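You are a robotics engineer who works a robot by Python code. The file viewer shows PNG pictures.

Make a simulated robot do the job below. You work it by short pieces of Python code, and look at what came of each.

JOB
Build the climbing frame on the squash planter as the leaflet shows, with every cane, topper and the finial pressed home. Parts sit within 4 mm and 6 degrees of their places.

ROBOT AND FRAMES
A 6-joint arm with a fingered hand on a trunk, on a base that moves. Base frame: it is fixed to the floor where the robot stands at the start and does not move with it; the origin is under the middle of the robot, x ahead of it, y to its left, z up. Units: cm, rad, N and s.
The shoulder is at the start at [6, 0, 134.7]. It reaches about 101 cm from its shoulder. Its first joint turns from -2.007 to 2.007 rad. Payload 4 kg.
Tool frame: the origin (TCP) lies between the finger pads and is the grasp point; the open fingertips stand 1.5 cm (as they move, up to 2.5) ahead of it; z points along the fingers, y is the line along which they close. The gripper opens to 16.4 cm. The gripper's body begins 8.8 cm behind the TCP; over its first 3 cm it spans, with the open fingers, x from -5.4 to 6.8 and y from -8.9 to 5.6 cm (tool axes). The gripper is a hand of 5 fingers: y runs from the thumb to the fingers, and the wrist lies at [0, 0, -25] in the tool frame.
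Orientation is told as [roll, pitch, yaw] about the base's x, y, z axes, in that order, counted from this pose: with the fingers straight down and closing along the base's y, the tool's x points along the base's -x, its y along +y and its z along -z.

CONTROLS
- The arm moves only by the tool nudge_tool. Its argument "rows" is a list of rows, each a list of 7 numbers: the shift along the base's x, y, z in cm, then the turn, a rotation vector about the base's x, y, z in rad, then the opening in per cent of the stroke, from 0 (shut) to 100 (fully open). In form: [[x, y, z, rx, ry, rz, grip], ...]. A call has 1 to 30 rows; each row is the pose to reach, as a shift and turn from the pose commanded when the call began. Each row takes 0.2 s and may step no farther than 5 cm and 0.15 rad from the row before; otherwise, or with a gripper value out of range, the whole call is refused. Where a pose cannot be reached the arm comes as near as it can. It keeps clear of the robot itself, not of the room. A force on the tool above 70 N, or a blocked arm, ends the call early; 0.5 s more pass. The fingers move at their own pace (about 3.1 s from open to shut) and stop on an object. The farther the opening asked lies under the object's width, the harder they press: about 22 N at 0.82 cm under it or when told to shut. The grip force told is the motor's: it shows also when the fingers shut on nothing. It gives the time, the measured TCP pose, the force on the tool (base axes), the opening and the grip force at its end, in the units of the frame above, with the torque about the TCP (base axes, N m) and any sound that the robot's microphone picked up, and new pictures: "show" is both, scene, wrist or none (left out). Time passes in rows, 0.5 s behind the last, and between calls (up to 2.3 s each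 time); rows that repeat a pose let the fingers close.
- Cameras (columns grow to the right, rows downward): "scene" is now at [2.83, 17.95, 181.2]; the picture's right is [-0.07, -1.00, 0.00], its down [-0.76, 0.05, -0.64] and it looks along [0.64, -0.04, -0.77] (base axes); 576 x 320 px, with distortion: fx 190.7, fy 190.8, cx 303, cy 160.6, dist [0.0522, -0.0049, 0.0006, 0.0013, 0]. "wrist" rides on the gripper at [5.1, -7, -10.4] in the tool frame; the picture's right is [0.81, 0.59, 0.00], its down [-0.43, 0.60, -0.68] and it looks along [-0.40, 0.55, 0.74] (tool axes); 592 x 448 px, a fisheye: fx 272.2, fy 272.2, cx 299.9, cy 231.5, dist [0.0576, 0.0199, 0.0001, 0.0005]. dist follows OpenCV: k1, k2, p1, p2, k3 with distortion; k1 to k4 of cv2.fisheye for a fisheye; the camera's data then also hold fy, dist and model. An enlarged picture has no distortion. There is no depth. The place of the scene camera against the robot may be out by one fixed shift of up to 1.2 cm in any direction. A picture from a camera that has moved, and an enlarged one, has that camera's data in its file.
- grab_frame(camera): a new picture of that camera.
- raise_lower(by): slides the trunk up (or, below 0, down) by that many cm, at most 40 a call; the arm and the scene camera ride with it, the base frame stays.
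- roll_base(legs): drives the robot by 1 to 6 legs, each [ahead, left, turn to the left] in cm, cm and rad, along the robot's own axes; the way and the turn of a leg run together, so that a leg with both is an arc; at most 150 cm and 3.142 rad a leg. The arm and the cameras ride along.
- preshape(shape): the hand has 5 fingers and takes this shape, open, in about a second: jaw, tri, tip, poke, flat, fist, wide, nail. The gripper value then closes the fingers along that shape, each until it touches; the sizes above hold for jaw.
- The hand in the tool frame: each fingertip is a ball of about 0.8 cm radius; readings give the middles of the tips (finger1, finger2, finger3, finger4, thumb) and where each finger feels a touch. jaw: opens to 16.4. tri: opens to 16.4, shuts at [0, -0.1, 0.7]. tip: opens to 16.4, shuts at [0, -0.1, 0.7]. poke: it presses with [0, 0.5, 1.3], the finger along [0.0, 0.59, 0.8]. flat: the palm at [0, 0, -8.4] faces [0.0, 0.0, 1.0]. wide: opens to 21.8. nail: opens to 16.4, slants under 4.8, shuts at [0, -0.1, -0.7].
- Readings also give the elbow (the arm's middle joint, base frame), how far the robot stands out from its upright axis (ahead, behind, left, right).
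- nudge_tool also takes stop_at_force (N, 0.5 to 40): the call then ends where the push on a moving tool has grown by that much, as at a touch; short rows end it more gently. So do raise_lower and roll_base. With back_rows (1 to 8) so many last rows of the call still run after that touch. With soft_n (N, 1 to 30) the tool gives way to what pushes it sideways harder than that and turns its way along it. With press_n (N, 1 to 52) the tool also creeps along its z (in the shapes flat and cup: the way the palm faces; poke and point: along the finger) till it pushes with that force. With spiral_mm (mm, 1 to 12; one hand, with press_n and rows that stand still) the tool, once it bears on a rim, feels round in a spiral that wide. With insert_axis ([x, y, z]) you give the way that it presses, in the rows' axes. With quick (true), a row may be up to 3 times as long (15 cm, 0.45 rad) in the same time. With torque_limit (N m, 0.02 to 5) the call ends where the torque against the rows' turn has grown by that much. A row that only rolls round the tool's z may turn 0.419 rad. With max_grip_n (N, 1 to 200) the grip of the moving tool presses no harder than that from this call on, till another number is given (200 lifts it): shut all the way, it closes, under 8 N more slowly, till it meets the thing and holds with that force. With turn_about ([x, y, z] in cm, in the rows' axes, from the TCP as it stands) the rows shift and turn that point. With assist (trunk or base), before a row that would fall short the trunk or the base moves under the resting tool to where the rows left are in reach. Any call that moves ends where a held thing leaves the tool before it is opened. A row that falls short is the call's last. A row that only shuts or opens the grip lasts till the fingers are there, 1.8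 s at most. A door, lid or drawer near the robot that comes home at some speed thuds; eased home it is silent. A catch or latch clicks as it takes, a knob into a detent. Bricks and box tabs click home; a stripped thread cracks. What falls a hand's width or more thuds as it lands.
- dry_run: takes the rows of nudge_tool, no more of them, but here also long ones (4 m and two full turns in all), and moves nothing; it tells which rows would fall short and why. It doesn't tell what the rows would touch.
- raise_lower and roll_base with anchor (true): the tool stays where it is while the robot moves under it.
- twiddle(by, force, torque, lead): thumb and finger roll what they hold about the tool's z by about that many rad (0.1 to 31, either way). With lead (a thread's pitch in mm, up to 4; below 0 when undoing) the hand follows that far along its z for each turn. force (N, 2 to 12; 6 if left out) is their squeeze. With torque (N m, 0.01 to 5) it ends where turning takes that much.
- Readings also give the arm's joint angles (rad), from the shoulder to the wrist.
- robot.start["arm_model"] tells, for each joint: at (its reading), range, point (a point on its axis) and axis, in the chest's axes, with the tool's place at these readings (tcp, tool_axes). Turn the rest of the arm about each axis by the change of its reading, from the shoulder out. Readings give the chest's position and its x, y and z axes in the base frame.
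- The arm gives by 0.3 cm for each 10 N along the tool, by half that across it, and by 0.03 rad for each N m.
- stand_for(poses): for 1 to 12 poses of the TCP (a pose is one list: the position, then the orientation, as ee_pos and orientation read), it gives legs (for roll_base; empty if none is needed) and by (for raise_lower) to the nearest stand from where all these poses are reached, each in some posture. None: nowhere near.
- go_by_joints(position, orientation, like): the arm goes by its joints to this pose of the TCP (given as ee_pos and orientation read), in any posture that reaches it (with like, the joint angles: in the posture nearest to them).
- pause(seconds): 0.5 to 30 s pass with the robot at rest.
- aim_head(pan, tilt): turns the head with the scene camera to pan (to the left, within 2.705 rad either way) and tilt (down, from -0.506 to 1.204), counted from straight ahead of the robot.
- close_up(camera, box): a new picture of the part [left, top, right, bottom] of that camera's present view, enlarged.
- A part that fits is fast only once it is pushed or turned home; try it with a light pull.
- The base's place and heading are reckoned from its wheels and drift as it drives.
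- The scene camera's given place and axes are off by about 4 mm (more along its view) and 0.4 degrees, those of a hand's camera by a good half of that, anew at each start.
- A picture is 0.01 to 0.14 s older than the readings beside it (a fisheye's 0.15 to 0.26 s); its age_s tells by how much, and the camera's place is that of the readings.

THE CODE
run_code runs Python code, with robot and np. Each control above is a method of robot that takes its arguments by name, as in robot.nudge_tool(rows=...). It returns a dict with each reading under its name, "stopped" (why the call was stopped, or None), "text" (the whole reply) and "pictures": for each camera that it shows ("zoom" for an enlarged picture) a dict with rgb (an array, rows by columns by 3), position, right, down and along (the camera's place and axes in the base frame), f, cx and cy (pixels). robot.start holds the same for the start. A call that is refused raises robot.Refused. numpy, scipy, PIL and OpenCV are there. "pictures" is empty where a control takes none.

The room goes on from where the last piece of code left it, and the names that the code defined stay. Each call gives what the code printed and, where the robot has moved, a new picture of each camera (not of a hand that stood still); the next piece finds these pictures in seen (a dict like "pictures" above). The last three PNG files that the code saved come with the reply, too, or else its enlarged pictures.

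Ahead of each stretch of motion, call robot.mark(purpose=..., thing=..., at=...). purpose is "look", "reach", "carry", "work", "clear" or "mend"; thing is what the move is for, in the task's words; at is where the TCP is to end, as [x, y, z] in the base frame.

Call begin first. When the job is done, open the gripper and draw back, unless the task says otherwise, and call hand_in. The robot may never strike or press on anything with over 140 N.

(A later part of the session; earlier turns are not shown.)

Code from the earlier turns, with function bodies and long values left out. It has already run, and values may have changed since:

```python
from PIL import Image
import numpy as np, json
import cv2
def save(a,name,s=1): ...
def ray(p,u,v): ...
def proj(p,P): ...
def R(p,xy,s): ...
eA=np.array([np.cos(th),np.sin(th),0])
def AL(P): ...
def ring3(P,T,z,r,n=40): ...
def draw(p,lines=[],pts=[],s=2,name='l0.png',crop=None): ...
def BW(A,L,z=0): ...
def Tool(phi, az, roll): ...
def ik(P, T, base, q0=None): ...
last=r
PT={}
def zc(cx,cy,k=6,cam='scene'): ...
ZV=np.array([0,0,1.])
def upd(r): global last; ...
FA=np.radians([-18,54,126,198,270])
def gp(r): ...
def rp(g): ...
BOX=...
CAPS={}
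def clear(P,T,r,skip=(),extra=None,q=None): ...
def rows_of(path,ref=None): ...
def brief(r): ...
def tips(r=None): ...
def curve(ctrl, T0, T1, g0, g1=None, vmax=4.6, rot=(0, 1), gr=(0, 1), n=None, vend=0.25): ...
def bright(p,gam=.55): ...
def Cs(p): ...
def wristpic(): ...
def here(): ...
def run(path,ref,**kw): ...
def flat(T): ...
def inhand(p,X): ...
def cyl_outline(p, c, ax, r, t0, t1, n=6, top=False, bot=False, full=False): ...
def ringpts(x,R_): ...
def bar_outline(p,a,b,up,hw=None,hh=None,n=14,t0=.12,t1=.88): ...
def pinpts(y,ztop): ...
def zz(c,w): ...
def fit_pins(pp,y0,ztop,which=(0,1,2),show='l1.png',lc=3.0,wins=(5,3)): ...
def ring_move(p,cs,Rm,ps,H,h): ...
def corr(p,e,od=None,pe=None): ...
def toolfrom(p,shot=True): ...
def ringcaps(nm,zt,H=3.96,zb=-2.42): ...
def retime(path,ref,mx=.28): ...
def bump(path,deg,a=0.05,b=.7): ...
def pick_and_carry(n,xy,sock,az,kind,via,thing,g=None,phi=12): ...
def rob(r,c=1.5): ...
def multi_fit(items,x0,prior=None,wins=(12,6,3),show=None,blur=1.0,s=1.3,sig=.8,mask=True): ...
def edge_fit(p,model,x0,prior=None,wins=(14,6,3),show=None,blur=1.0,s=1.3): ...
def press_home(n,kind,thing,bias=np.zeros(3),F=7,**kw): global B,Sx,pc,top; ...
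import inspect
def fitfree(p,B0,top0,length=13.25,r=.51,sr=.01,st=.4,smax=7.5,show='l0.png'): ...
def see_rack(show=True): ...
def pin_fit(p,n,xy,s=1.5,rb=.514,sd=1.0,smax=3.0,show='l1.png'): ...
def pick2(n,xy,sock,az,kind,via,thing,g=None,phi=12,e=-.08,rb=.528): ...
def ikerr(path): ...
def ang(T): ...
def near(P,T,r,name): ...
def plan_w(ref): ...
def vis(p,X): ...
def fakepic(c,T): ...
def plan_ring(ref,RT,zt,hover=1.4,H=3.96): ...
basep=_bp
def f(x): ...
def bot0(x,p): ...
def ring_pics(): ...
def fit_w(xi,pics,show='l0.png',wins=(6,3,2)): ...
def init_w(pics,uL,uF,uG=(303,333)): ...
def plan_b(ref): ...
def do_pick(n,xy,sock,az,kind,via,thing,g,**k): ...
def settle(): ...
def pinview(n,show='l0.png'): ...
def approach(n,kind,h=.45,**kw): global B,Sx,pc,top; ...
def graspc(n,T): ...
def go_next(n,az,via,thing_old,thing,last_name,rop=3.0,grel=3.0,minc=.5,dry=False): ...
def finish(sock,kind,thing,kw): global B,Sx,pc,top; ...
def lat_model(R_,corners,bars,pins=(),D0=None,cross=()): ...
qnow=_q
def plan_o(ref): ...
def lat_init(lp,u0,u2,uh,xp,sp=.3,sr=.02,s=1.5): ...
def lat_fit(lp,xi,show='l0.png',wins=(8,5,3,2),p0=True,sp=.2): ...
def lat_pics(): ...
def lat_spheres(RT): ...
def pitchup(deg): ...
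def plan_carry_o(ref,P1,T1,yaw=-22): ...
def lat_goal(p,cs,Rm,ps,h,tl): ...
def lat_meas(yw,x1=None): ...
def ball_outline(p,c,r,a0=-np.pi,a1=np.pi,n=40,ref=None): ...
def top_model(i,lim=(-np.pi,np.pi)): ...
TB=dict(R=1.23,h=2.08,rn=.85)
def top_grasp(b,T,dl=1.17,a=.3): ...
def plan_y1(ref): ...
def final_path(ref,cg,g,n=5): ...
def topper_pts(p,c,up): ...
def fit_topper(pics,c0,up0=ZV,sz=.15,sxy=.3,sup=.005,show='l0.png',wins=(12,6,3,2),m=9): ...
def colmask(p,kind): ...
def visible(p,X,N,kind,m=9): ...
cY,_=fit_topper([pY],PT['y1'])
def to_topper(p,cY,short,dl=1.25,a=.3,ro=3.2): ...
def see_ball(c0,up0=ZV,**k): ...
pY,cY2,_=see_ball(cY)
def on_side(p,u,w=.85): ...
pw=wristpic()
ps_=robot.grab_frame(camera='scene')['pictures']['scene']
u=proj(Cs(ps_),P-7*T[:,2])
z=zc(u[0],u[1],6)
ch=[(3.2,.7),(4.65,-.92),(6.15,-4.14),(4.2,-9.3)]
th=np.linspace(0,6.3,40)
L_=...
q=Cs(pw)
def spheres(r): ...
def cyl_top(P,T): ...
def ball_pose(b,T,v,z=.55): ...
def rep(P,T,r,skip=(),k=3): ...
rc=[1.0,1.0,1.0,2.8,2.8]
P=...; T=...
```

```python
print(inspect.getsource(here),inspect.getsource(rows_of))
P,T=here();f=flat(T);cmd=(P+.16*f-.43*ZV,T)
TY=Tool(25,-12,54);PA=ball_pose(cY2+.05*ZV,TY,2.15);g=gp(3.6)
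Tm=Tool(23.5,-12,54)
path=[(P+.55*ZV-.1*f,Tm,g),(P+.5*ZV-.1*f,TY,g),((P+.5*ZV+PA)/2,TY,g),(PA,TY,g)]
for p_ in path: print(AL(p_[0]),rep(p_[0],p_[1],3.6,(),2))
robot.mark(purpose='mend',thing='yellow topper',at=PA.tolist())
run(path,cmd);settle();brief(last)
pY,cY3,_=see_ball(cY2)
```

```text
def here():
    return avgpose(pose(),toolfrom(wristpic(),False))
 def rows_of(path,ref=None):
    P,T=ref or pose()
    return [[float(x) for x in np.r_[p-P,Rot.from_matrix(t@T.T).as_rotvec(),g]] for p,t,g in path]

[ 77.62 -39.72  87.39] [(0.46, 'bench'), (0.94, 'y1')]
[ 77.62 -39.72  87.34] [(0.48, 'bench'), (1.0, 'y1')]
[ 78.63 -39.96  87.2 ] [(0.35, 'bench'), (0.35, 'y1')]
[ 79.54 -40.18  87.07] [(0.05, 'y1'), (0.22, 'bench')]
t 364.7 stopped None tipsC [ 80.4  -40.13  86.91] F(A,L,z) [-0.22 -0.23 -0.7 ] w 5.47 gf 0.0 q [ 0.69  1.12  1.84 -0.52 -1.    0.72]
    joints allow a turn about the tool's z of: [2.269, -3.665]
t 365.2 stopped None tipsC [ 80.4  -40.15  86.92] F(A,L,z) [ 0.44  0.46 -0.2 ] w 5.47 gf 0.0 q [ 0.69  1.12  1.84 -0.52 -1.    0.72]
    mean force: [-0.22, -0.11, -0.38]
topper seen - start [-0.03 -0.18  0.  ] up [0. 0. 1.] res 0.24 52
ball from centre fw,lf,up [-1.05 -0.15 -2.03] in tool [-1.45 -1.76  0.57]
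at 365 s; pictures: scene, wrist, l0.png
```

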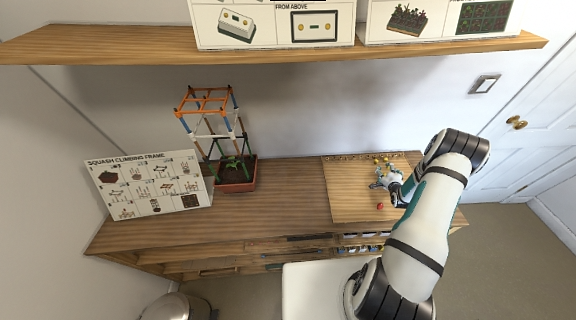

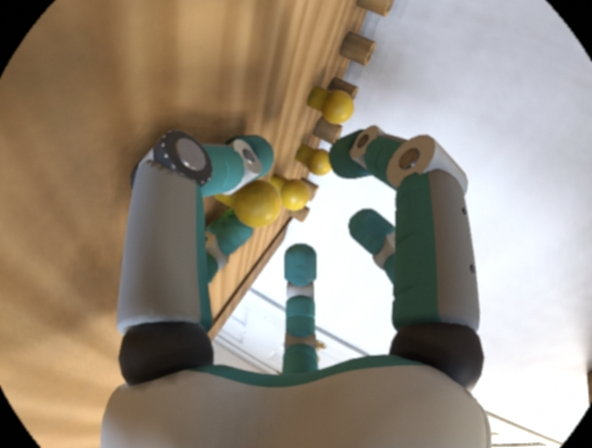

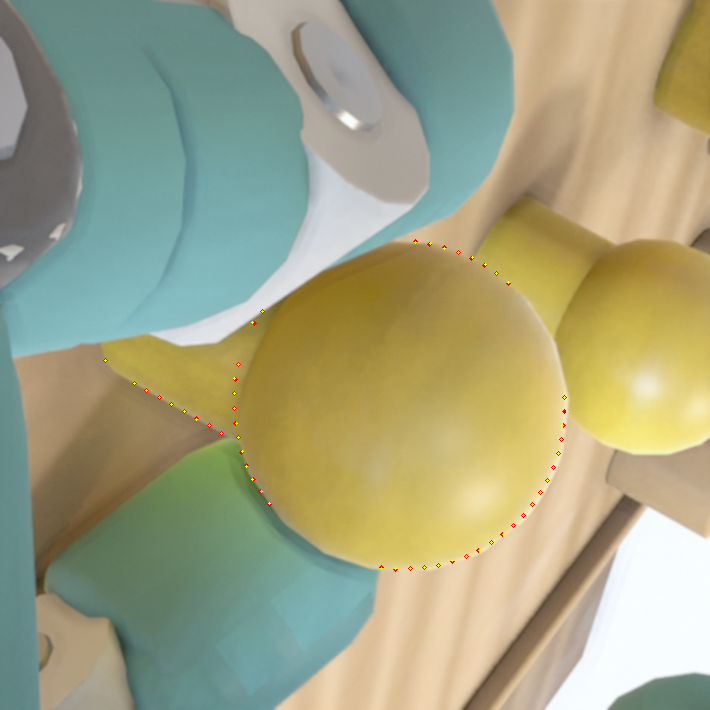

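```python
def grip_ball(p,c,v=1.75,z=.6,r1=3.25,F=9,extra=.12):
    P,T=toolfrom(p);up=ZV-T[:,2]*T[2,2];up/=np.linalg.norm(up);d=ball_pose(c,T,v,z)-P;dv=up*(d@up);print('corr',AL(d))
    R_=lambda d,g:[float(x) for x in np.r_[d,0,0,0,g]]
    rows=[R_(d-.6*dv,gp(r1)),R_(d,gp(r1)),R_(d-extra*up,0)]+[R_(d-extra*up,0)]*5
    r=upd(robot.nudge_tool(rows=rows,max_grip_n=F));brief(r);tips();print(last['fingertips']);return d
robot.mark(purpose='reach',thing='yellow topper',at=ball_pose(cY3,TY,1.65).tolist())
grip_ball(pY,cY3)
pY,cH,uH=see_ball(cY3+.15*ZV,sz=.3,sup=.1)
```

```text
corr [-0.27 -0.09 -0.47]
t 366.9 stopped None tipsC [ 79.89 -40.55  86.36] F(A,L,z) [ 0.71  0.1  -0.6 ] w 3.86 gf 9.5 q [ 0.7   1.13  1.84 -0.53 -1.    0.72]
    mean force: [0.26, 0.08, 0.29]
    touch: [-, -, -, [-1.81, -0.45, 0.3], [-0.17, -2.07, 0.4]]
    joints allow a turn about the tool's z of: [2.269, -3.665]
r [1.61 1.65 1.51 2.29 2.43] rel(A,L,z) [array([-0.01,  1.55,  0.76]), array([0.15, 0.04, 1.75]), array([-0.68, -1.32,  0.66]), array([-1.25, -1.43, -1.32]), array([-0.64,  1.58, -1.74])]
[[1.55, -0.43, 0.08], [1.02, 1.3, 0.11], [-0.91, 1.2, 0.08], [-2.27, -0.31, 0.4], [-0.01, -2.43, 0.53]]
topper seen - start [-0.47  0.44  0.17] up [-0.01 -0.    1.  ] res 0.38 16
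ball from centre fw,lf,up [-1.22  0.5  -1.12] in tool [-0.48 -1.53  0.04]
at 367 s; pictures: scene, wrist, l0.png
```

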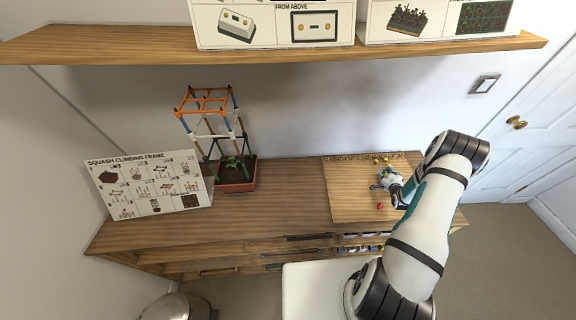

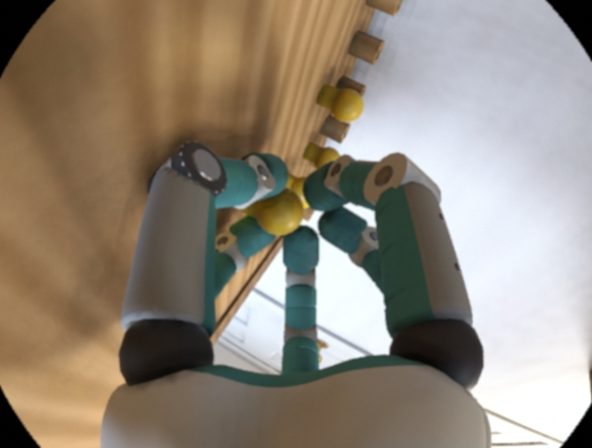

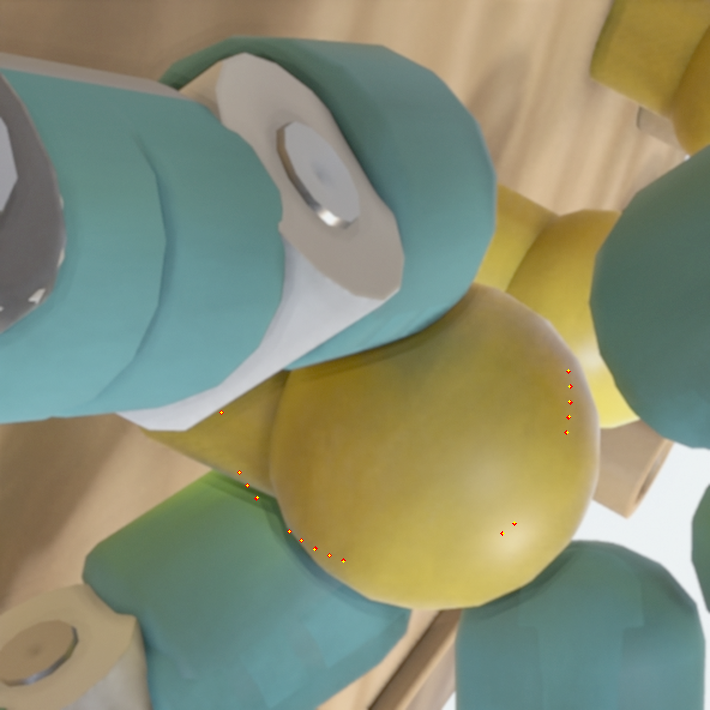

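```python
def ball_from(p,u,rad,s=1.2):
    o,d=R(p,u,s);o2,d2=R(p,(u[0],u[1]+rad),s);return o+d*TB['R']/np.sin(np.arccos(d@d2))
settle();pw=wristpic();pY=zz(proj(Cs(pw),cY3+.15*ZV-.3*ZV),100)
c0=ball_from(pY,(435,446),163);print(AL(c0-cY3))
pY,cH,uH=see_ball(c0,sz=.3,sup=.15)
tips()
```

```text
[-0.07 -0.33  0.56]
topper seen - start [-0.18  0.25  0.08] up [0.08 0.05 1.  ] res 0.31 26
ball from centre fw,lf,up [-0.9   0.04 -0.8 ] in tool [-0.61 -0.91  0.21]
r [1.48 1.65 1.51 2.29 2.53] rel(A,L,z) [array([-0.01,  1.44,  0.66]), array([0.15, 0.04, 1.75]), array([-0.68, -1.32,  0.66]), array([-1.25, -1.43, -1.32]), array([-0.72,  1.64, -1.8 ])]
at 367 s; pictures: scene, wrist, l0.png
```

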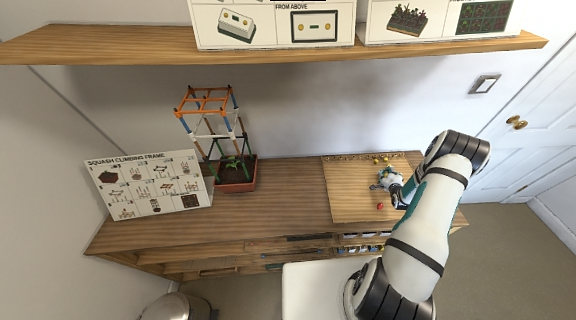

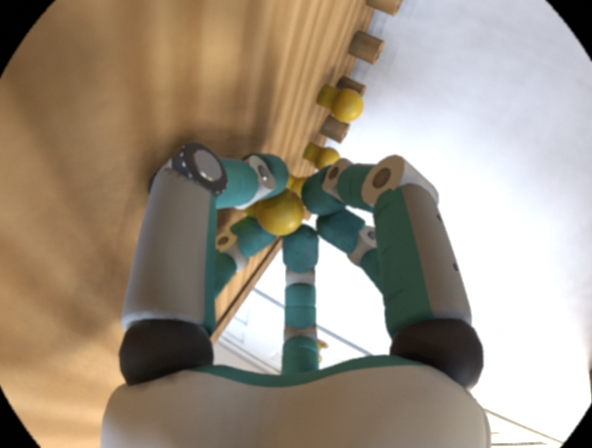

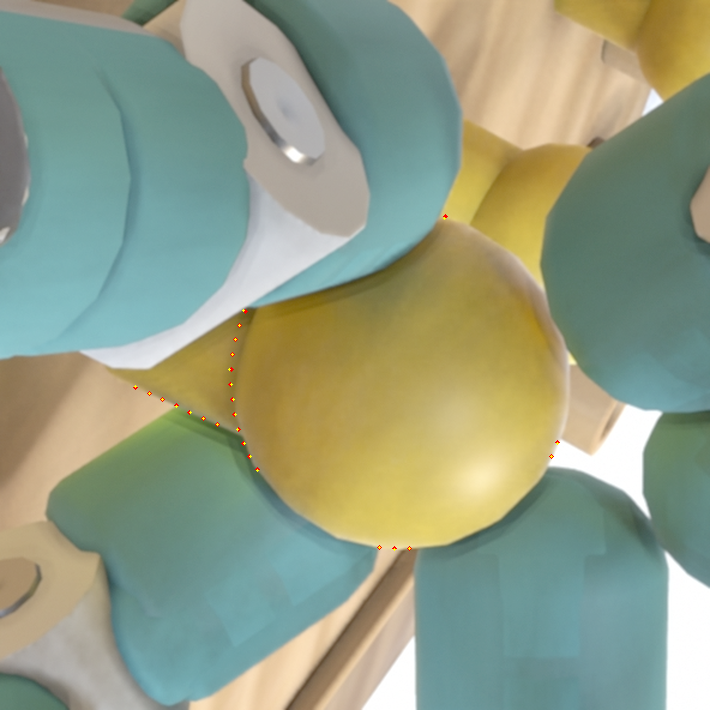

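```python
def visible(p,X,N,kind,m=9):
    M=colmask(p,kind);Tm=colmask(p,'t');uv=proj(p,X);n2=proj(p,X+.01*N)-uv;n2/=np.linalg.norm(n2,axis=1)[:,None]
    def at(A,u): H,W=A.shape;return A[np.clip(u[:,1].round().astype(int),0,H-1),np.clip(u[:,0].round().astype(int),0,W-1)]
    return (at(M,uv-12*n2)|at(M,uv-22*n2))&~at(Tm,uv-(m-2)*n2)&(~at(Tm,uv+m*n2)|(n2[:,1]>.35))
CAPS.pop('y1',None)
robot.mark(purpose='carry',thing='yellow topper',at=ball_pose(PT['OFL']+2.08*ZV,Tool(21,4,54),1.1).tolist())
P,T=toolfrom(pY);HB=(T.T@(cH-P),T.T@uH)
r=upd(robot.nudge_tool(rows=[[0,0,z,0,0,0,0] for z in (.6,1.6,3.0,4.2,4.8)],max_grip_n=13));brief(r);settle();tips();print(last['fingertips'])
def held(HB,**k):
    P,T=toolfrom(wristpic());p,c,u=see_ball(P+T@HB[0],T@HB[1],sz=.3,sup=.15,**k);P,T=toolfrom(p);H=(T.T@(c-P),T.T@u);print('level at phi',np.degrees(np.arcsin(-H[1][2])).round(1),'roll',np.degrees(np.arctan2(H[1][1],H[1][0])).round(1));return p,c,u,H
pY,cH,uH,HB=held(HB,wins=(18,9,4,2))
```

```text
t 368.8 stopped None tipsC [ 79.92 -40.32  91.05] F(A,L,z) [-0.36  0.17 -0.6 ] w 3.75 gf 12.8 q [ 0.69  1.    1.93 -0.54 -0.97  0.74]
    touch: [[0.65, -0.25, 0.03], -, [-0.46, 0.64, -0.08], [-1.72, -0.5, 0.27], [-0.19, -1.87, 0.41]]
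    joints allow a turn about the tool's z of: [2.269, -3.665]
r [1.28 1.17 1.34 2.17 2.38] rel(A,L,z) [array([-0.23,  1.31,  0.61]), array([-0.26,  0.17,  1.41]), array([-0.65, -1.12,  0.78]), array([-1.22, -1.34, -1.23]), array([-0.68,  1.53, -1.7 ])]
[[1.21, -0.43, -0.01], [0.77, 0.88, -0.14], [-0.68, 1.16, 0.02], [-2.15, -0.3, 0.37], [-0.04, -2.38, 0.49]]
topper seen - start [ 0.02 -0.    0.08] up [0.07 0.05 1.  ] res 0.24 47
ball from centre fw,lf,up [-0.88  0.04 -0.72] in tool [-0.56 -0.85  0.19]
level at phi 20.7 roll 50.4
at 369 s; pictures: scene, wrist, l0.png
```

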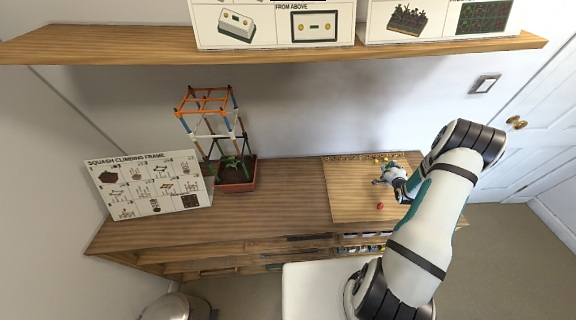

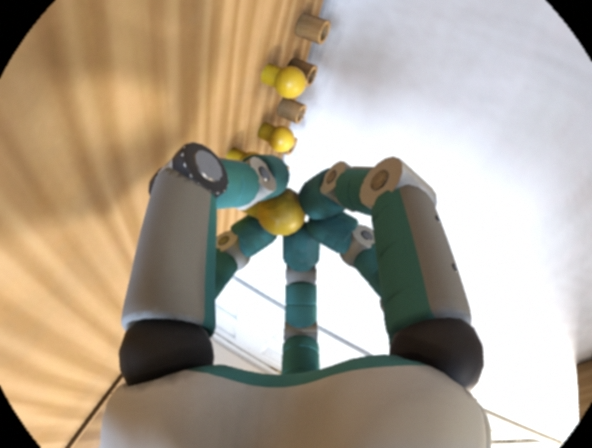

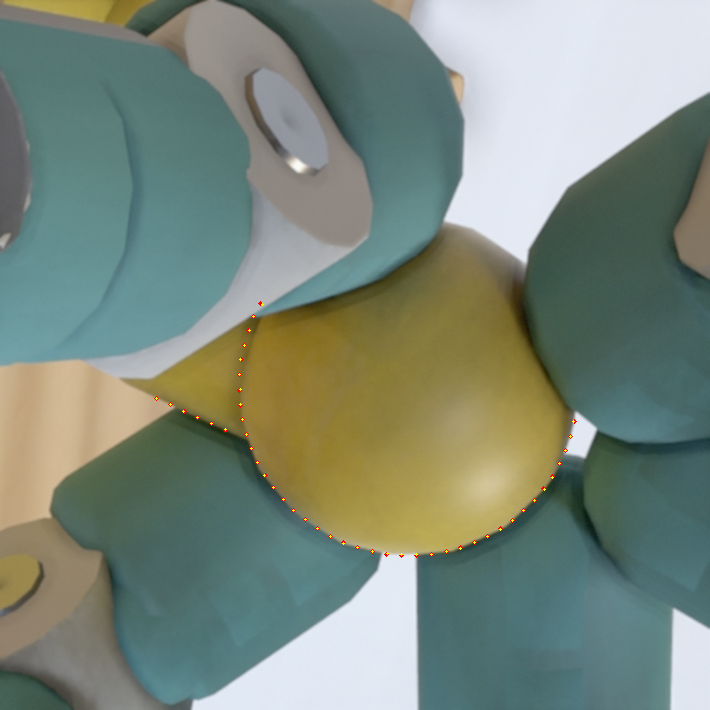

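```python
ps_=robot.grab_frame(camera='scene')['pictures']['scene'];u=proj(Cs(ps_),cH);z=Cs(zc(u[0],u[1],6))
draw(z,[],[cH,cH-2.08*uH],6,'l0.png',crop=[1400,700,2100,1300])
p=zc(235,205,6,'wrist');q=Cs(p);X,_=topper_pts(q,cH,uH);draw(bright(q),[ring3(cH-2.08*uH,np.eye(3),0,.85)],[],1.5,'l1.png')
```

```text
at 369 s; pictures: l0.png, l1.png
```

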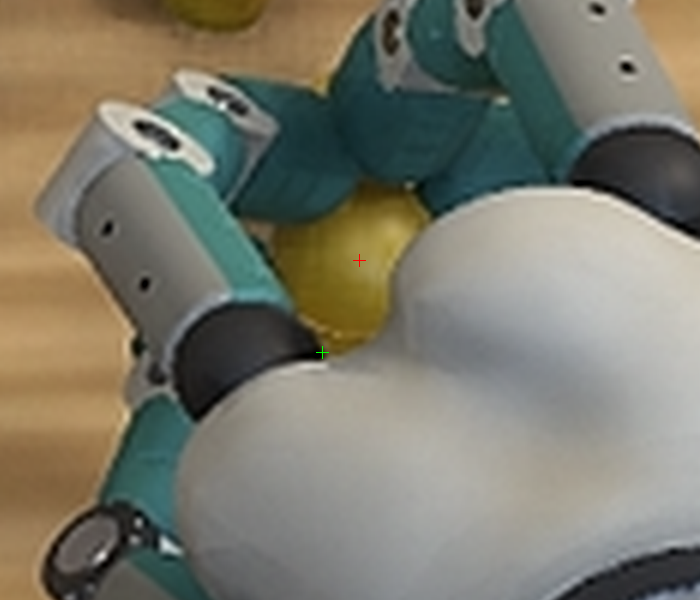

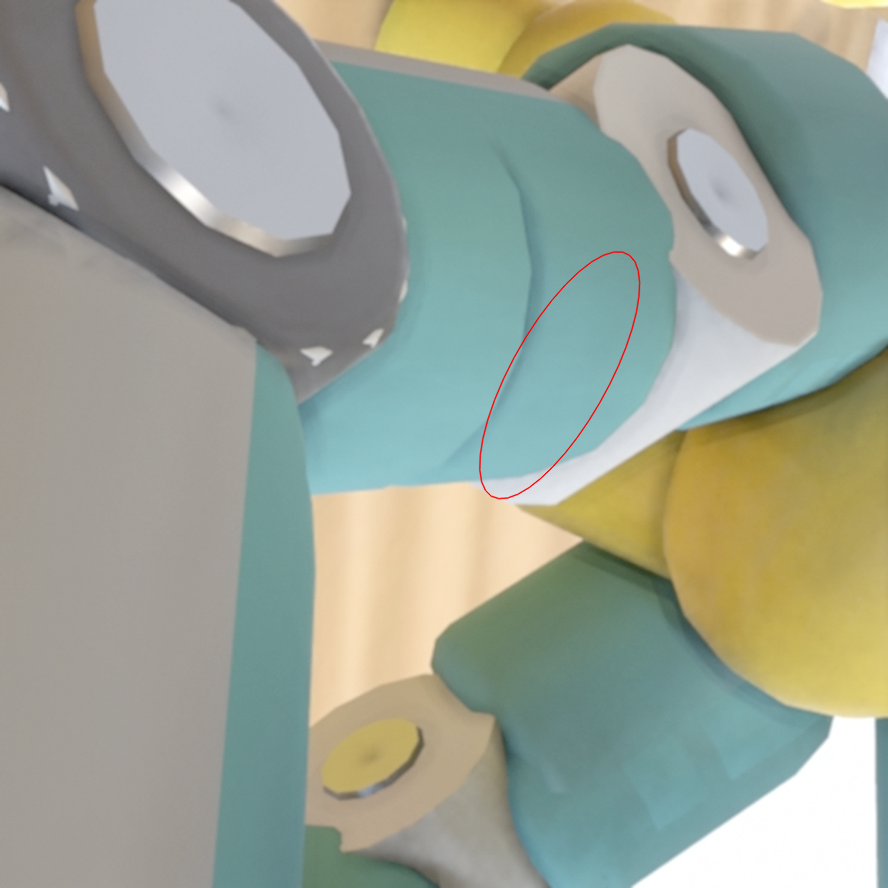

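```python
def rcur(): return np.linalg.norm(np.array(last['fingertips'])[:,:2],axis=1)
def tool_level(HB,az,tilt=0):
    # the hand's turn that stands the held thing upright (or with the hand pitched up by tilt), heading az
    u=HB[1];return Tool(np.degrees(np.arcsin(-u[2]))-tilt,az,np.degrees(np.arctan2(u[1],u[0])))
def mouth_pose(HB,T,m,L=None):
    return m-T@(HB[0]-(L or TB['h'])*HB[1])
u=HB[1];u2=Tool(17.5,0,54).T@ZV;u=.7*u+.3*u2;HB=(HB[0],u/np.linalg.norm(u));rc=rcur();print(rc,ang(tool_level(HB,0)))
for az in (-4,2,6,10,14):
    for tilt,h in ((0,0),(-2,0),(0,1.5),(2,1.9)):
        T=tool_level(HB,az,tilt);P=mouth_pose(HB,T,PT['OFL']+h*ZV)
        print(az,tilt,h,rep(P,T,rc,('LpFL',)),'shelf',round(clear(P,T,rc)['shelf'],2),round(cyl_top(P,T),2))
```

```text
[1.28 1.17 1.34 2.17 2.38] (np.float64(19.7), np.float64(-0.0))
-4 0 0 [(-0.1, 'Lc1'), (0.33, 'Lb2'), (0.54, 'LsFL')] shelf 1.87 2.03
-4 -2 0 [(0.07, 'Lc1'), (0.34, 'Lb2'), (0.54, 'LsFL')] shelf 1.11 1.66
-4 0 1.5 [(0.6, 'shelf'), (1.2, 'Lc1'), (1.7, 'Lb2')] shelf 0.6 0.53
-4 2 1.9 [(0.97, 'shelf'), (1.37, 'Lc1'), (2.07, 'Lb2')] shelf 0.97 0.51
2 0 0 [(0.05, 'Lc1'), (0.24, 'Lb2'), (0.54, 'LsFL')] shelf 1.89 2.03
2 -2 0 [(0.25, 'Lb2'), (0.29, 'Lc1'), (0.54, 'LsFL')] shelf 1.12 1.66
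2 0 1.5 [(0.61, 'shelf'), (1.33, 'Lc1'), (1.65, 'Lb2')] shelf 0.61 0.53
2 2 1.9 [(0.98, 'shelf'), (1.49, 'Lc1'), (2.02, 'Lb2')] shelf 0.98 0.51
6 0 0 [(0.14, 'Lc1'), (0.19, 'Lb2'), (0.54, 'LsFL')] shelf 1.83 2.03
6 -2 0 [(0.2, 'Lb2'), (0.37, 'Lc1'), (0.54, 'LsFL')] shelf 1.07 1.66
6 0 1.5 [(0.57, 'shelf'), (1.44, 'Lc1'), (1.63, 'Lb2')] shelf 0.57 0.53
6 2 1.9 [(0.93, 'shelf'), (1.6, 'Lc1'), (1.99, 'Lb2')] shelf 0.93 0.51
10 0 0 [(0.14, 'Lb2'), (0.27, 'Lc1'), (0.54, 'LsFL')] shelf 1.73 2.03
10 -2 0 [(0.16, 'Lb2'), (0.49, 'Lc1'), (0.54, 'LsFL')] shelf 0.96 1.66
10 0 1.5 [(0.5, 'shelf'), (1.59, 'Lc1'), (1.6, 'Lb2')] shelf 0.5 0.53
10 2 1.9 [(0.85, 'shelf'), (1.74, 'Lc1'), (1.92, 'Lb2')] shelf 0.85 0.51
14 0 0 [(0.11, 'Lb2'), (0.45, 'Lc1'), (0.54, 'LsFL')] shelf 1.58 2.03
14 -2 0 [(0.13, 'Lb2'), (0.54, 'LsFL'), (0.66, 'Lc1')] shelf 0.81 1.66
14 0 1.5 [(0.34, 'shelf'), (1.53, 'Lb2'), (1.55, 'Lb1')] shelf 0.34 0.53
14 2 1.9 [(0.74, 'shelf'), (1.71, 'Lb1'), (1.85, 'Lb2')] shelf 0.74 0.51
at 369 s; pictures: none, as the robot has not moved
```

```python
def held_spheres(HB,L=2.08,R_=1.23):
    return np.array([np.r_[HB[0],R_],np.r_[HB[0]-(L-.6)*HB[1],.87]])
def check2(path,r,extra=None,skip=(),verbose=False,k=4):
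    q=qnow();worst={};mx=0;er=0;ct=9
    for i,(P,T,g) in enumerate(path):
        q2,e=ik(P,T,basep(),q);mx=max(mx,np.abs(q2-q).max());er=max(er,e);q=q2
        c=clear(P,T,r if r is not None else rp(g),skip,extra,q);c['cyl']=cyl_top(P,T)
        if verbose: print(i,AL(P+.7*T[:,2]),q,sorted([(round(float(v),1),n) for n,v in c.items()])[:3])
        for n,v in c.items():
            if n not in worst or v<worst[n][0]: worst[n]=(round(float(v),2),i)
    w=sorted(worst.items(),key=lambda a:a[1][0]);print('rows',len(path),'max dq',round(mx,2),'ik',round(er,2),w[:k]);return er,w[0][1][0]
def plan_far(ref,HB,n,az,h=1.6,tilt=3):
    P,T=ref;c0=P+.7*T[:,2];T1=tool_level(HB,az,tilt);P1=mouth_pose(HB,T1,PT['O'+n]+h*ZV);cg=P1+.7*T1[:,2];f=flat(T1);Lg=AL(cg)[1]
    ctrl=[c0,c0+BW(0,3,5),BW(81,-12,116),BW(76.5,Lg-25,138),cg-17*f+BW(0,-5,3.2),cg-12*f+1.9*ZV,cg-5*f+.3*ZV,cg]
    return retime(curve(ctrl,T,T1,0,vmax=4.8,rot=(.05,.7),vend=.2),ref)
ref=here();path=plan_far(ref,HB,'FL',8);check2(path,rc,held_spheres(HB),verbose=True)
```

```text
0 [ 79.92 -39.31  92.62] [ 0.67  0.97  1.96 -0.51 -0.96  0.74] [(6.5, 'bench'), (7.8, 'y2'), (8.4, 'fin')]
1 [ 79.97 -37.49  94.76] [ 0.63  0.9   2.02 -0.47 -0.95  0.73] [(8.7, 'bench'), (9.5, 'fin'), (10.0, 'y2')]
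2 [ 80.05 -34.85  97.42] [ 0.58  0.81  2.1  -0.43 -0.94  0.73] [(11.3, 'bench'), (11.6, 'fin'), (13.0, 'y4')]
3 [ 80.18 -31.37 100.56] [ 0.52  0.71  2.18 -0.38 -0.93  0.73] [(13.8, 'fin'), (14.4, 'bench'), (16.3, 'y4')]
4 [ 80.32 -27.77 103.58] [ 0.44  0.61  2.26 -0.32 -0.9   0.72] [(16.5, 'fin'), (16.8, 'wall'), (17.4, 'bench')]
5 [ 80.48 -24.1  106.5 ] [ 0.37  0.51  2.31 -0.27 -0.87  0.72] [(16.7, 'wall'), (19.4, 'fin'), (20.3, 'bench')]
6 [ 80.56 -20.39 109.36] [ 0.29  0.42  2.36 -0.2  -0.82  0.72] [(16.6, 'wall'), (22.7, 'fin'), (22.8, 'shelf')]
7 [ 80.53 -16.63 112.16] [ 0.2   0.33  2.4  -0.14 -0.77  0.7 ] [(16.6, 'wall'), (23.2, 'shelf'), (25.8, 'cyl')]
8 [ 80.4  -12.84 114.92] [ 0.11  0.24  2.43 -0.06 -0.72  0.68] [(16.8, 'wall'), (23.0, 'shelf'), (23.2, 'cyl')]
9 [ 80.18  -9.02 117.64] [ 0.02  0.15  2.44  0.04 -0.66  0.63] [(17.0, 'wall'), (20.8, 'cyl'), (21.2, 'shelf')]
10 [ 79.87  -5.18 120.31] [-0.08  0.08  2.44  0.15 -0.6   0.56] [(17.3, 'wall'), (18.5, 'cyl'), (18.7, 'shelf')]
11 [ 79.49  -1.31 122.94] [-0.17  0.01  2.43  0.3  -0.55  0.46] [(16.3, 'cyl'), (16.4, 'shelf'), (17.7, 'wall')]
12 [ 79.04   2.57 125.53] [-0.27 -0.04  2.41  0.47 -0.51  0.32] [(14.1, 'cyl'), (14.1, 'shelf'), (18.2, 'wall')]
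13 [ 78.53   6.47 128.08] [-0.37 -0.07  2.38  0.66 -0.49  0.16] [(11.9, 'shelf'), (12.0, 'cyl'), (18.3, 'LsNR')]
14 [ 78.01  10.43 130.55] [-0.47 -0.09  2.33  0.87 -0.49 -0.01] [(9.6, 'shelf'), (10.0, 'cyl'), (15.5, 'LsNR')]
15 [ 77.5   14.46 132.89] [-0.56 -0.09  2.27  1.05 -0.5  -0.18] [(7.5, 'shelf'), (8.3, 'cyl'), (12.6, 'LsNR')]
16 [ 77.01  18.59 135.07] [-0.65 -0.07  2.19  1.22 -0.54 -0.32] [(5.6, 'shelf'), (7.0, 'cyl'), (10.0, 'LpNR')]
17 [ 76.54  22.83 137.01] [-0.74 -0.04  2.11  1.35 -0.59 -0.44] [(3.8, 'shelf'), (6.4, 'cyl'), (6.7, 'LsNR')]
18 [ 76.1   27.23 138.57] [-0.82  0.02  2.    1.46 -0.65 -0.53] [(2.6, 'shelf'), (3.9, 'LpNR'), (4.3, 'LsNR')]
19 [ 75.73  31.81 139.47] [-0.89  0.1   1.89  1.54 -0.71 -0.6 ] [(2.1, 'shelf'), (2.8, 'LpNR'), (3.6, 'LsNR')]
20 [ 75.78  36.47 139.98] [-0.95  0.2   1.76  1.6  -0.77 -0.65] [(1.8, 'shelf'), (4.2, 'LpNR'), (4.3, 'Lb0')]
21 [ 76.9   40.99 140.06] [-0.98  0.31  1.6   1.65 -0.8  -0.7 ] [(0.9, 'shelf'), (4.1, 'Lb0'), (4.3, 'Lc0')]
22 [ 80.13  44.22 139.26] [-0.97  0.45  1.43  1.69 -0.79 -0.76] [(0.8, 'shelf'), (2.0, 'LpNL'), (2.2, 'cyl')]
23 [ 84.48  45.55 138.25] [-0.92  0.56  1.28  1.71 -0.75 -0.81] [(0.9, 'cyl'), (0.9, 'shelf'), (1.1, 'LpNL')]
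24 [ 88.02  46.04 137.7 ] [-0.88  0.65  1.15  1.75 -0.72 -0.88] [(0.7, 'cyl'), (1.2, 'Lc1'), (1.5, 'shelf')]
25 [ 90.53  46.4  137.45] [-0.86  0.72  1.05  1.79 -0.7  -0.94] [(0.7, 'Lc1'), (0.9, 'LpFL'), (0.9, 'cyl')]
26 [ 91.98  46.6  137.35] [-0.84  0.76  0.98  1.83 -0.69 -0.99] [(0.2, 'LpFL'), (1.0, 'cyl'), (1.1, 'LsFL')]
rows 27 max dq 0.2 ik 0.0 [('LpFL', (0.2, 26)), ('cyl', (0.66, 24)), ('Lc1', (0.74, 25)), ('shelf', (0.83, 22))]
at 369 s; pictures: none, as the robot has not moved
```

```python
import inspect
ref=here();path=plan_far(ref,HB,'FL',8)
print(rc)
check2(path,rc,held_spheres(HB),verbose=True)
print(list(CAPS.keys()), BOX)
save(bright(wristpic(),.7),'w.png') if False else Image.fromarray(wristpic()['rgb']).save('w.png')
```

```text
[1.28 1.17 1.34 2.17 2.38]
0 [ 79.92 -39.31  92.62] [ 0.67  0.97  1.96 -0.51 -0.96  0.74] [(6.5, 'bench'), (7.8, 'y2'), (8.4, 'fin')]
1 [ 79.97 -37.49  94.76] [ 0.63  0.9   2.02 -0.47 -0.95  0.73] [(8.7, 'bench'), (9.5, 'fin'), (10.0, 'y2')]
2 [ 80.05 -34.85  97.42] [ 0.58  0.81  2.1  -0.43 -0.94  0.73] [(11.3, 'bench'), (11.6, 'fin'), (13.0, 'y4')]
3 [ 80.18 -31.37 100.56] [ 0.52  0.71  2.18 -0.38 -0.93  0.73] [(13.8, 'fin'), (14.4, 'bench'), (16.3, 'y4')]
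4 [ 80.32 -27.77 103.58] [ 0.44  0.61  2.26 -0.32 -0.9   0.72] [(16.5, 'fin'), (16.8, 'wall'), (17.4, 'bench')]
5 [ 80.48 -24.1  106.5 ] [ 0.37  0.51  2.31 -0.27 -0.87  0.72] [(16.7, 'wall'), (19.4, 'fin'), (20.3, 'bench')]
6 [ 80.56 -20.39 109.36] [ 0.29  0.42  2.36 -0.2  -0.82  0.72] [(16.6, 'wall'), (22.7, 'fin'), (22.8, 'shelf')]
7 [ 80.53 -16.63 112.16] [ 0.2   0.33  2.4  -0.14 -0.77  0.7 ] [(16.6, 'wall'), (23.2, 'shelf'), (25.8, 'cyl')]
8 [ 80.4  -12.84 114.92] [ 0.11  0.24  2.43 -0.06 -0.72  0.68] [(16.8, 'wall'), (23.0, 'shelf'), (23.2, 'cyl')]
9 [ 80.18  -9.02 117.64] [ 0.02  0.15  2.44  0.04 -0.66  0.63] [(17.0, 'wall'), (20.8, 'cyl'), (21.2, 'shelf')]
10 [ 79.87  -5.18 120.31] [-0.08  0.08  2.44  0.15 -0.6   0.56] [(17.3, 'wall'), (18.5, 'cyl'), (18.7, 'shelf')]
11 [ 79.49  -1.31 122.94] [-0.17  0.01  2.43  0.3  -0.55  0.46] [(16.3, 'cyl'), (16.4, 'shelf'), (17.7, 'wall')]
12 [ 79.04   2.57 125.53] [-0.27 -0.04  2.41  0.47 -0.51  0.32] [(14.1, 'cyl'), (14.1, 'shelf'), (18.2, 'wall')]
13 [ 78.53   6.47 128.08] [-0.37 -0.07  2.38  0.66 -0.49  0.16] [(11.9, 'shelf'), (12.0, 'cyl'), (18.3, 'LsNR')]
14 [ 78.01  10.43 130.55] [-0.47 -0.09  2.33  0.87 -0.49 -0.01] [(9.6, 'shelf'), (10.0, 'cyl'), (15.5, 'LsNR')]
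15 [ 77.5   14.46 132.89] [-0.56 -0.09  2.27  1.05 -0.5  -0.18] [(7.5, 'shelf'), (8.3, 'cyl'), (12.6, 'LsNR')]
16 [ 77.01  18.59 135.07] [-0.65 -0.07  2.19  1.22 -0.54 -0.32] [(5.6, 'shelf'), (7.0, 'cyl'), (10.0, 'LpNR')]
17 [ 76.54  22.83 137.01] [-0.74 -0.04  2.11  1.35 -0.59 -0.44] [(3.8, 'shelf'), (6.4, 'cyl'), (6.7, 'LsNR')]
18 [ 76.1   27.23 138.57] [-0.82  0.02  2.    1.46 -0.65 -0.53] [(2.6, 'shelf'), (3.9, 'LpNR'), (4.3, 'LsNR')]
19 [ 75.73  31.81 139.47] [-0.89  0.1   1.89  1.54 -0.71 -0.6 ] [(2.1, 'shelf'), (2.8, 'LpNR'), (3.6, 'LsNR')]
20 [ 75.78  36.47 139.98] [-0.95  0.2   1.76  1.6  -0.77 -0.65] [(1.8, 'shelf'), (4.2, 'LpNR'), (4.3, 'Lb0')]
21 [ 76.9   40.99 140.06] [-0.98  0.31  1.6   1.65 -0.8  -0.7 ] [(0.9, 'shelf'), (4.1, 'Lb0'), (4.3, 'Lc0')]
22 [ 80.13  44.22 139.26] [-0.97  0.45  1.43  1.69 -0.79 -0.76] [(0.8, 'shelf'), (2.0, 'LpNL'), (2.2, 'cyl')]
23 [ 84.48  45.55 138.25] [-0.92  0.56  1.28  1.71 -0.75 -0.81] [(0.9, 'cyl'), (0.9, 'shelf'), (1.1, 'LpNL')]
24 [ 88.02  46.04 137.7 ] [-0.88  0.65  1.15  1.75 -0.72 -0.88] [(0.7, 'cyl'), (1.2, 'Lc1'), (1.5, 'shelf')]
25 [ 90.53  46.4  137.45] [-0.86  0.72  1.05  1.79 -0.7  -0.94] [(0.7, 'Lc1'), (0.9, 'LpFL'), (0.9, 'cyl')]
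26 [ 91.98  46.6  137.35] [-0.84  0.76  0.98  1.83 -0.69 -0.99] [(0.2, 'LpFL'), (1.0, 'cyl'), (1.1, 'LsFL')]
rows 27 max dq 0.2 ik 0.0 [('LpFL', (0.2, 26)), ('cyl', (0.66, 24)), ('Lc1', (0.74, 25)), ('shelf', (0.83, 22))]
['y2', 'y3', 'y4', 'fin', 'leafedge', 'leafedge2', 'gFL', 'gFR', 'gNL', 'gNR', 'R1NR', 'R1bar0', 'R1NL', 'R1bar1', 'R1FL', 'R1bar2', 'R1FR', 'R1bar3', 'nFL', 'nFR', 'nNL', 'nNR', 'R2NR', 'R2bar0', 'R2NL', 'R2bar1', 'R2FL', 'R2bar2', 'R2FR', 'R2bar3', 'bFL', 'bFR', 'bNL', 'bNR', 'LsNR', 'LpNR', 'Lb0', 'Lc0', 'LsNL', 'LpNL', 'Lb1', 'Lc1', 'LsFL', 'LpFL', 'Lb2', 'Lc2', 'LsFR', 'LpFR', 'Lb3', 'Lc3', 'LpC'] {'wall': ([98.4, -200, 0], [120, 200, 300]), 'shelf': ([75.0, -61, 147.8], [100, 110, 190]), 'bench': ([50, -70, 0], [100, 110, 82.76]), 'planter': ([73.5, 29, 80], [94, 49.5, 93.3]), 'plant': ([78, 34.5, 90], [88, 44, 100.8])}
at 369 s; pictures: w.png
```

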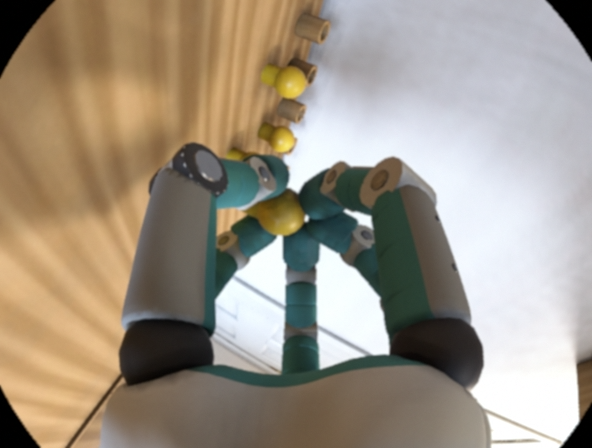

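```python
robot.mark(purpose='carry',thing='yellow topper',at=path[-1][0].tolist())
run(path,ref);settle();tips()
pw=wristpic();Image.fromarray(bright(pw,.7)['rgb']).resize((1184,896),Image.LANCZOS).save('w.png')
p,c,u,H=held(HB,wins=(18,9,4,2));print(H,AL(c-2.08*u-PT['OFL']))
```

```text
t 375.9 stopped None tipsC [ 91.96  46.74 137.41] F(A,L,z) [-1.21  0.25  0.  ] w 3.7 gf 12.6 q [-0.84  0.74  1.    1.82 -0.7  -0.98]
    touch: [[0.63, -0.26, 0.01], -, [-0.43, 0.7, -0.01], [-1.67, -0.68, 0.44], [-0.21, -2.06, 0.45]]
    joints allow a turn about the tool's z of: [4.014, -1.92]
r [1.33 1.17 1.29 2.23 2.38] rel(A,L,z) [array([-0.72,  1.12,  0.77]), array([-0.47, -0.  ,  1.36]), array([-0.48, -1.32,  0.56]), array([-0.61, -1.49, -1.58]), array([-0.94,  1.32, -1.75])]
topper seen - start [ 0.12 -0.01  0.03] up [-0.06 -0.03  1.  ] res 0.32 50
ball from centre fw,lf,up [-0.66  0.06 -0.79] in tool [-0.54 -0.78  0.29]
level at phi 20.6 roll 53.1
(array([-0.54, -0.78,  0.29]), array([ 0.56,  0.75, -0.35])) [0.06 0.26 1.53]
at 376 s; pictures: scene, wrist, w.png, l0.png
```

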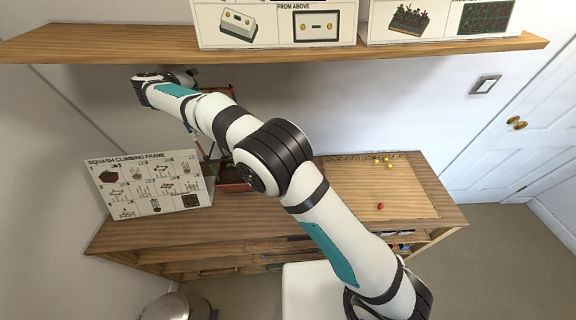

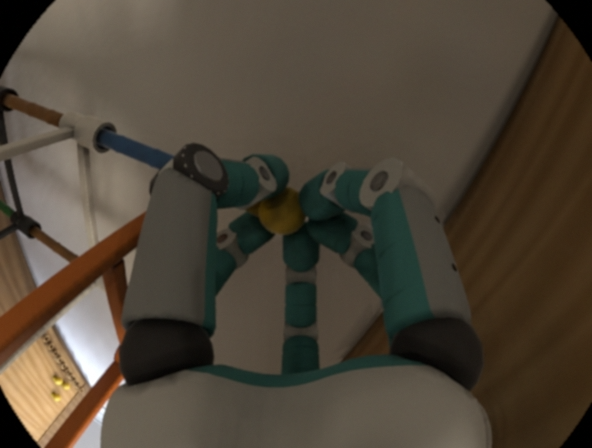

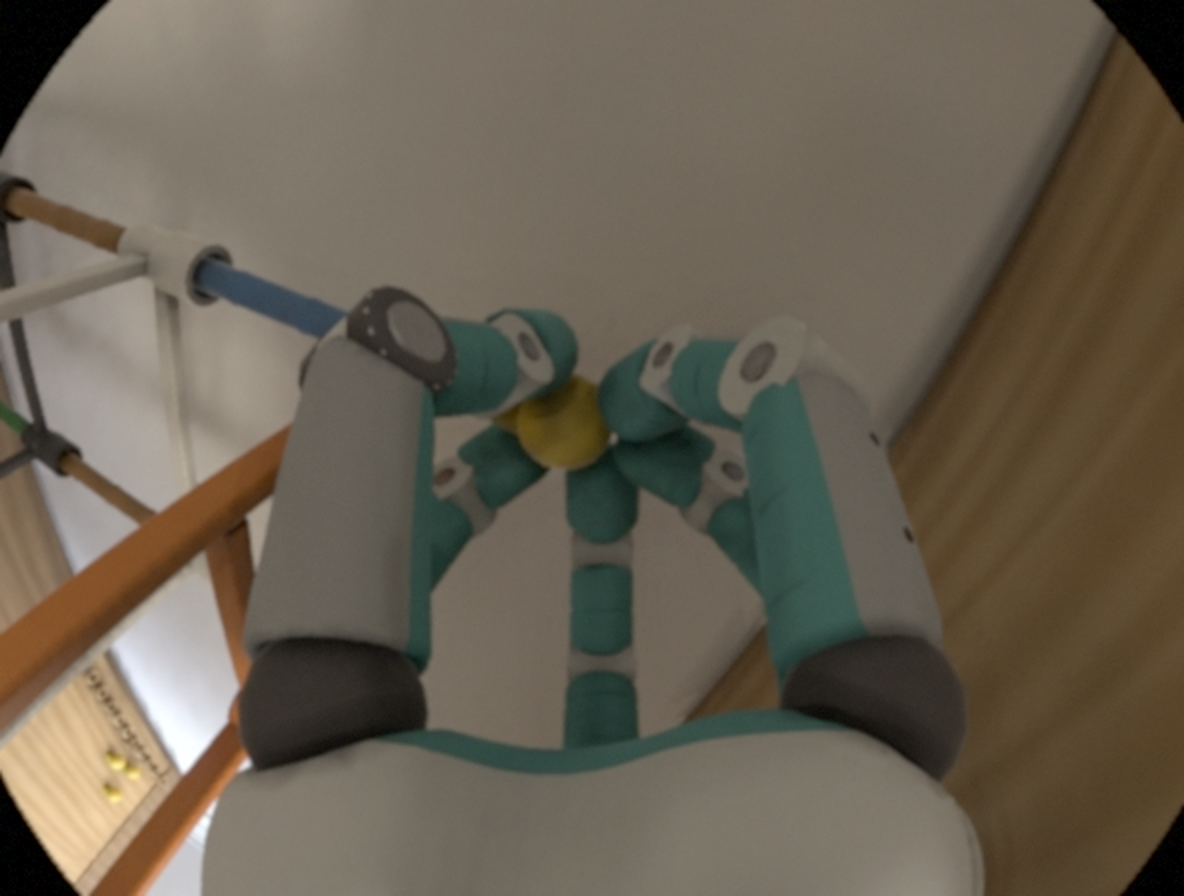

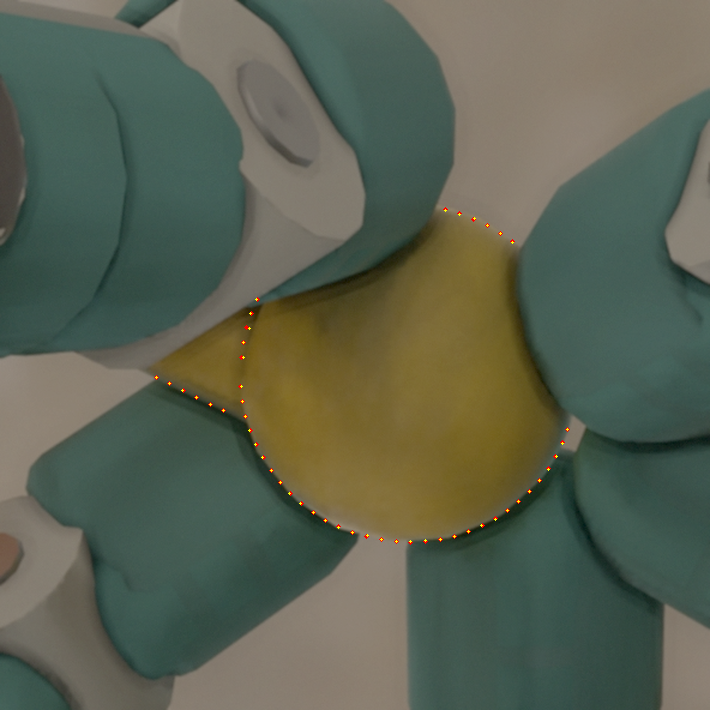

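```python
pw=Cs(wristpic())
sc=robot.grab_frame(camera='scene')['pictures']['scene']
uv=proj(Cs(sc),PT['OFL']+1*ZV);print(uv)
z=zc(uv[0],uv[1],6);Image.fromarray(bright(z,.6)['rgb']).save('s.png')
img=np.array(Image.fromarray(bright(pw,.7)['rgb']).resize((1184,896),Image.LANCZOS))
def dot(X,col=(255,0,0)):
    for a in np.atleast_2d(proj(pw,X)): cv2.circle(img,tuple(np.round((a+.5)*2-.5).astype(int).tolist()),1,col,-1)
for n,(a,b,r) in CAPS.items():
    if n.startswith(('Lb','Lc','Ls','Lp','bF','nF','R2F')):
        X=np.array([a+(b-a)*t for t in np.linspace(0,1,25)]);dot(X,(0,255,255) if n[0]!='L' else (255,255,0))
dot(np.array([PT['OFL']+1.08*ZV]),(255,0,0))
Image.fromarray(img).save('w.png')
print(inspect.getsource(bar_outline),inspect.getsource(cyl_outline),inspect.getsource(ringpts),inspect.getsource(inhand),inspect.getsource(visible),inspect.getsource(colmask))
print({k:AL(v) for k,v in PT.items()})
```

```text
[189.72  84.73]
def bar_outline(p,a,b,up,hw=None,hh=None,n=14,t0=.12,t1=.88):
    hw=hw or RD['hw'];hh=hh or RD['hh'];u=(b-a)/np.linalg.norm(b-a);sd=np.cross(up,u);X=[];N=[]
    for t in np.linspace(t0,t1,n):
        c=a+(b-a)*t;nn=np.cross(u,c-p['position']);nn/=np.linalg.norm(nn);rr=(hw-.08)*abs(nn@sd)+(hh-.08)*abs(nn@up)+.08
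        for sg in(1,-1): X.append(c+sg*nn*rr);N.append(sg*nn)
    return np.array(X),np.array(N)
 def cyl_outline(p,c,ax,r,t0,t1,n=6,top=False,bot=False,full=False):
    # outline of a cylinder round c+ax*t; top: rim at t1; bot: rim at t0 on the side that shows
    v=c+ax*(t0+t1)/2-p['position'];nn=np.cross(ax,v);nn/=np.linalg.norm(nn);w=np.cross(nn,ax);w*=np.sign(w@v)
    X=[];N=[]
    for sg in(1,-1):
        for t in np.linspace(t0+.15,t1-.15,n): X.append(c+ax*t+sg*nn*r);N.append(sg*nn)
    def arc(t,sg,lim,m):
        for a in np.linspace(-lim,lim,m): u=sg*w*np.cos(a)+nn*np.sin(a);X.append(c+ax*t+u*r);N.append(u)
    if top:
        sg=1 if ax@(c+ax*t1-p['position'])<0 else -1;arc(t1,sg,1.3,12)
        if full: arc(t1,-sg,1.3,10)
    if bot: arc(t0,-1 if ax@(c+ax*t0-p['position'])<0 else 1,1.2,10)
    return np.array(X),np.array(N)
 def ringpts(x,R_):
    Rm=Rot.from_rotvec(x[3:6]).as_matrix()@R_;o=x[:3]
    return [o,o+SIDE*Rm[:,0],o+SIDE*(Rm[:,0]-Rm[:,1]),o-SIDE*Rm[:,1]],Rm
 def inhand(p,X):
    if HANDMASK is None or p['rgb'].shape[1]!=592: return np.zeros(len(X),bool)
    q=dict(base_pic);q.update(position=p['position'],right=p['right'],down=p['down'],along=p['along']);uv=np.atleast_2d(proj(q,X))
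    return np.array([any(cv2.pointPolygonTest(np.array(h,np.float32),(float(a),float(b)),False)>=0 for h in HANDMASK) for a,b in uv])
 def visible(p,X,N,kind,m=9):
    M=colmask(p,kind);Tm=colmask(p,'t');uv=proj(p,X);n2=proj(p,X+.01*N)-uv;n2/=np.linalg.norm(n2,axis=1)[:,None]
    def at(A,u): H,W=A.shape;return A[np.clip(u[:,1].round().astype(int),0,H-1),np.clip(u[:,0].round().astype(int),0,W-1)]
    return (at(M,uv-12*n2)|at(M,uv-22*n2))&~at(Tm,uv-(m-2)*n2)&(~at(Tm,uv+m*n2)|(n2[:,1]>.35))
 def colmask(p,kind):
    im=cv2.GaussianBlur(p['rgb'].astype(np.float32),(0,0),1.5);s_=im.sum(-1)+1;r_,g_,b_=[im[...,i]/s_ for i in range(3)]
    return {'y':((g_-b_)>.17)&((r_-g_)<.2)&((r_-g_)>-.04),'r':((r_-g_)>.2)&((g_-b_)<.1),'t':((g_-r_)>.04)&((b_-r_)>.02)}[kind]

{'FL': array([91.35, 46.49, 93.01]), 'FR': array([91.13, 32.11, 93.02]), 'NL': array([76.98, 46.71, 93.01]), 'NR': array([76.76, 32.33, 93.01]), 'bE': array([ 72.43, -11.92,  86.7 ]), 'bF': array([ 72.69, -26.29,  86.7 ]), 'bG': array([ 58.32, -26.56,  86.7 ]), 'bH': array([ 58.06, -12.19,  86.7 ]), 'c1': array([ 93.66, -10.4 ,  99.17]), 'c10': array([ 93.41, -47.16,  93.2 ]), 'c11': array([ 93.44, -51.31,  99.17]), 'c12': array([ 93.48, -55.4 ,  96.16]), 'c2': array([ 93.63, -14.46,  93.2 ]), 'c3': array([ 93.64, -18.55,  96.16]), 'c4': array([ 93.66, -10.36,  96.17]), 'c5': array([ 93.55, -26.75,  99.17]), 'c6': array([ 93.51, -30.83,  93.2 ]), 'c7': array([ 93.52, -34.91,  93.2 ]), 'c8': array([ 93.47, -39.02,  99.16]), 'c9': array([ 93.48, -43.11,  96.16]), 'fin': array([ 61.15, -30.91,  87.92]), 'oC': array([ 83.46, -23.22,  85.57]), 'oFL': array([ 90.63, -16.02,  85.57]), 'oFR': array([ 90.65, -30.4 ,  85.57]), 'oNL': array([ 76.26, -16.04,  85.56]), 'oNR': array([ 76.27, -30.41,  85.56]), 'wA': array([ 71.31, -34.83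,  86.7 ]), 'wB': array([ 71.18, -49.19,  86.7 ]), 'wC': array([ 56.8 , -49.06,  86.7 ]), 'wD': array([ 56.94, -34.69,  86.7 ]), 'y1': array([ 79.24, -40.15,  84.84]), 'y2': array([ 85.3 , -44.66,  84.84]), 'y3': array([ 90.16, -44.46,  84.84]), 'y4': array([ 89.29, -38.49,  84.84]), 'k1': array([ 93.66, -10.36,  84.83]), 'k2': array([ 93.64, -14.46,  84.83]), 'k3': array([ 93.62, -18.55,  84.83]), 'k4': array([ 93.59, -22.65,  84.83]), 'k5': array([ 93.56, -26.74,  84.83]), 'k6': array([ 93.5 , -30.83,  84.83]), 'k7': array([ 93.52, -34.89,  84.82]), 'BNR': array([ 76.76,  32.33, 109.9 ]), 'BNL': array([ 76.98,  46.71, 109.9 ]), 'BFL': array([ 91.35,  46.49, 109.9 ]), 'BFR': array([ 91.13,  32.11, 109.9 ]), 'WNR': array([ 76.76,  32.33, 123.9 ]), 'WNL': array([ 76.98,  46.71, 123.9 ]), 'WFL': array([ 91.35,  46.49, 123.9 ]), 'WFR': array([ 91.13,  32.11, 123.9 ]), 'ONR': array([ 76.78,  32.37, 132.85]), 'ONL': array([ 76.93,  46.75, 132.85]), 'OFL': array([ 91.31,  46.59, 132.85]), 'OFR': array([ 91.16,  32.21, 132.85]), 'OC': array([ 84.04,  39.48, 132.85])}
at 376 s; pictures: s.png, w.png
```

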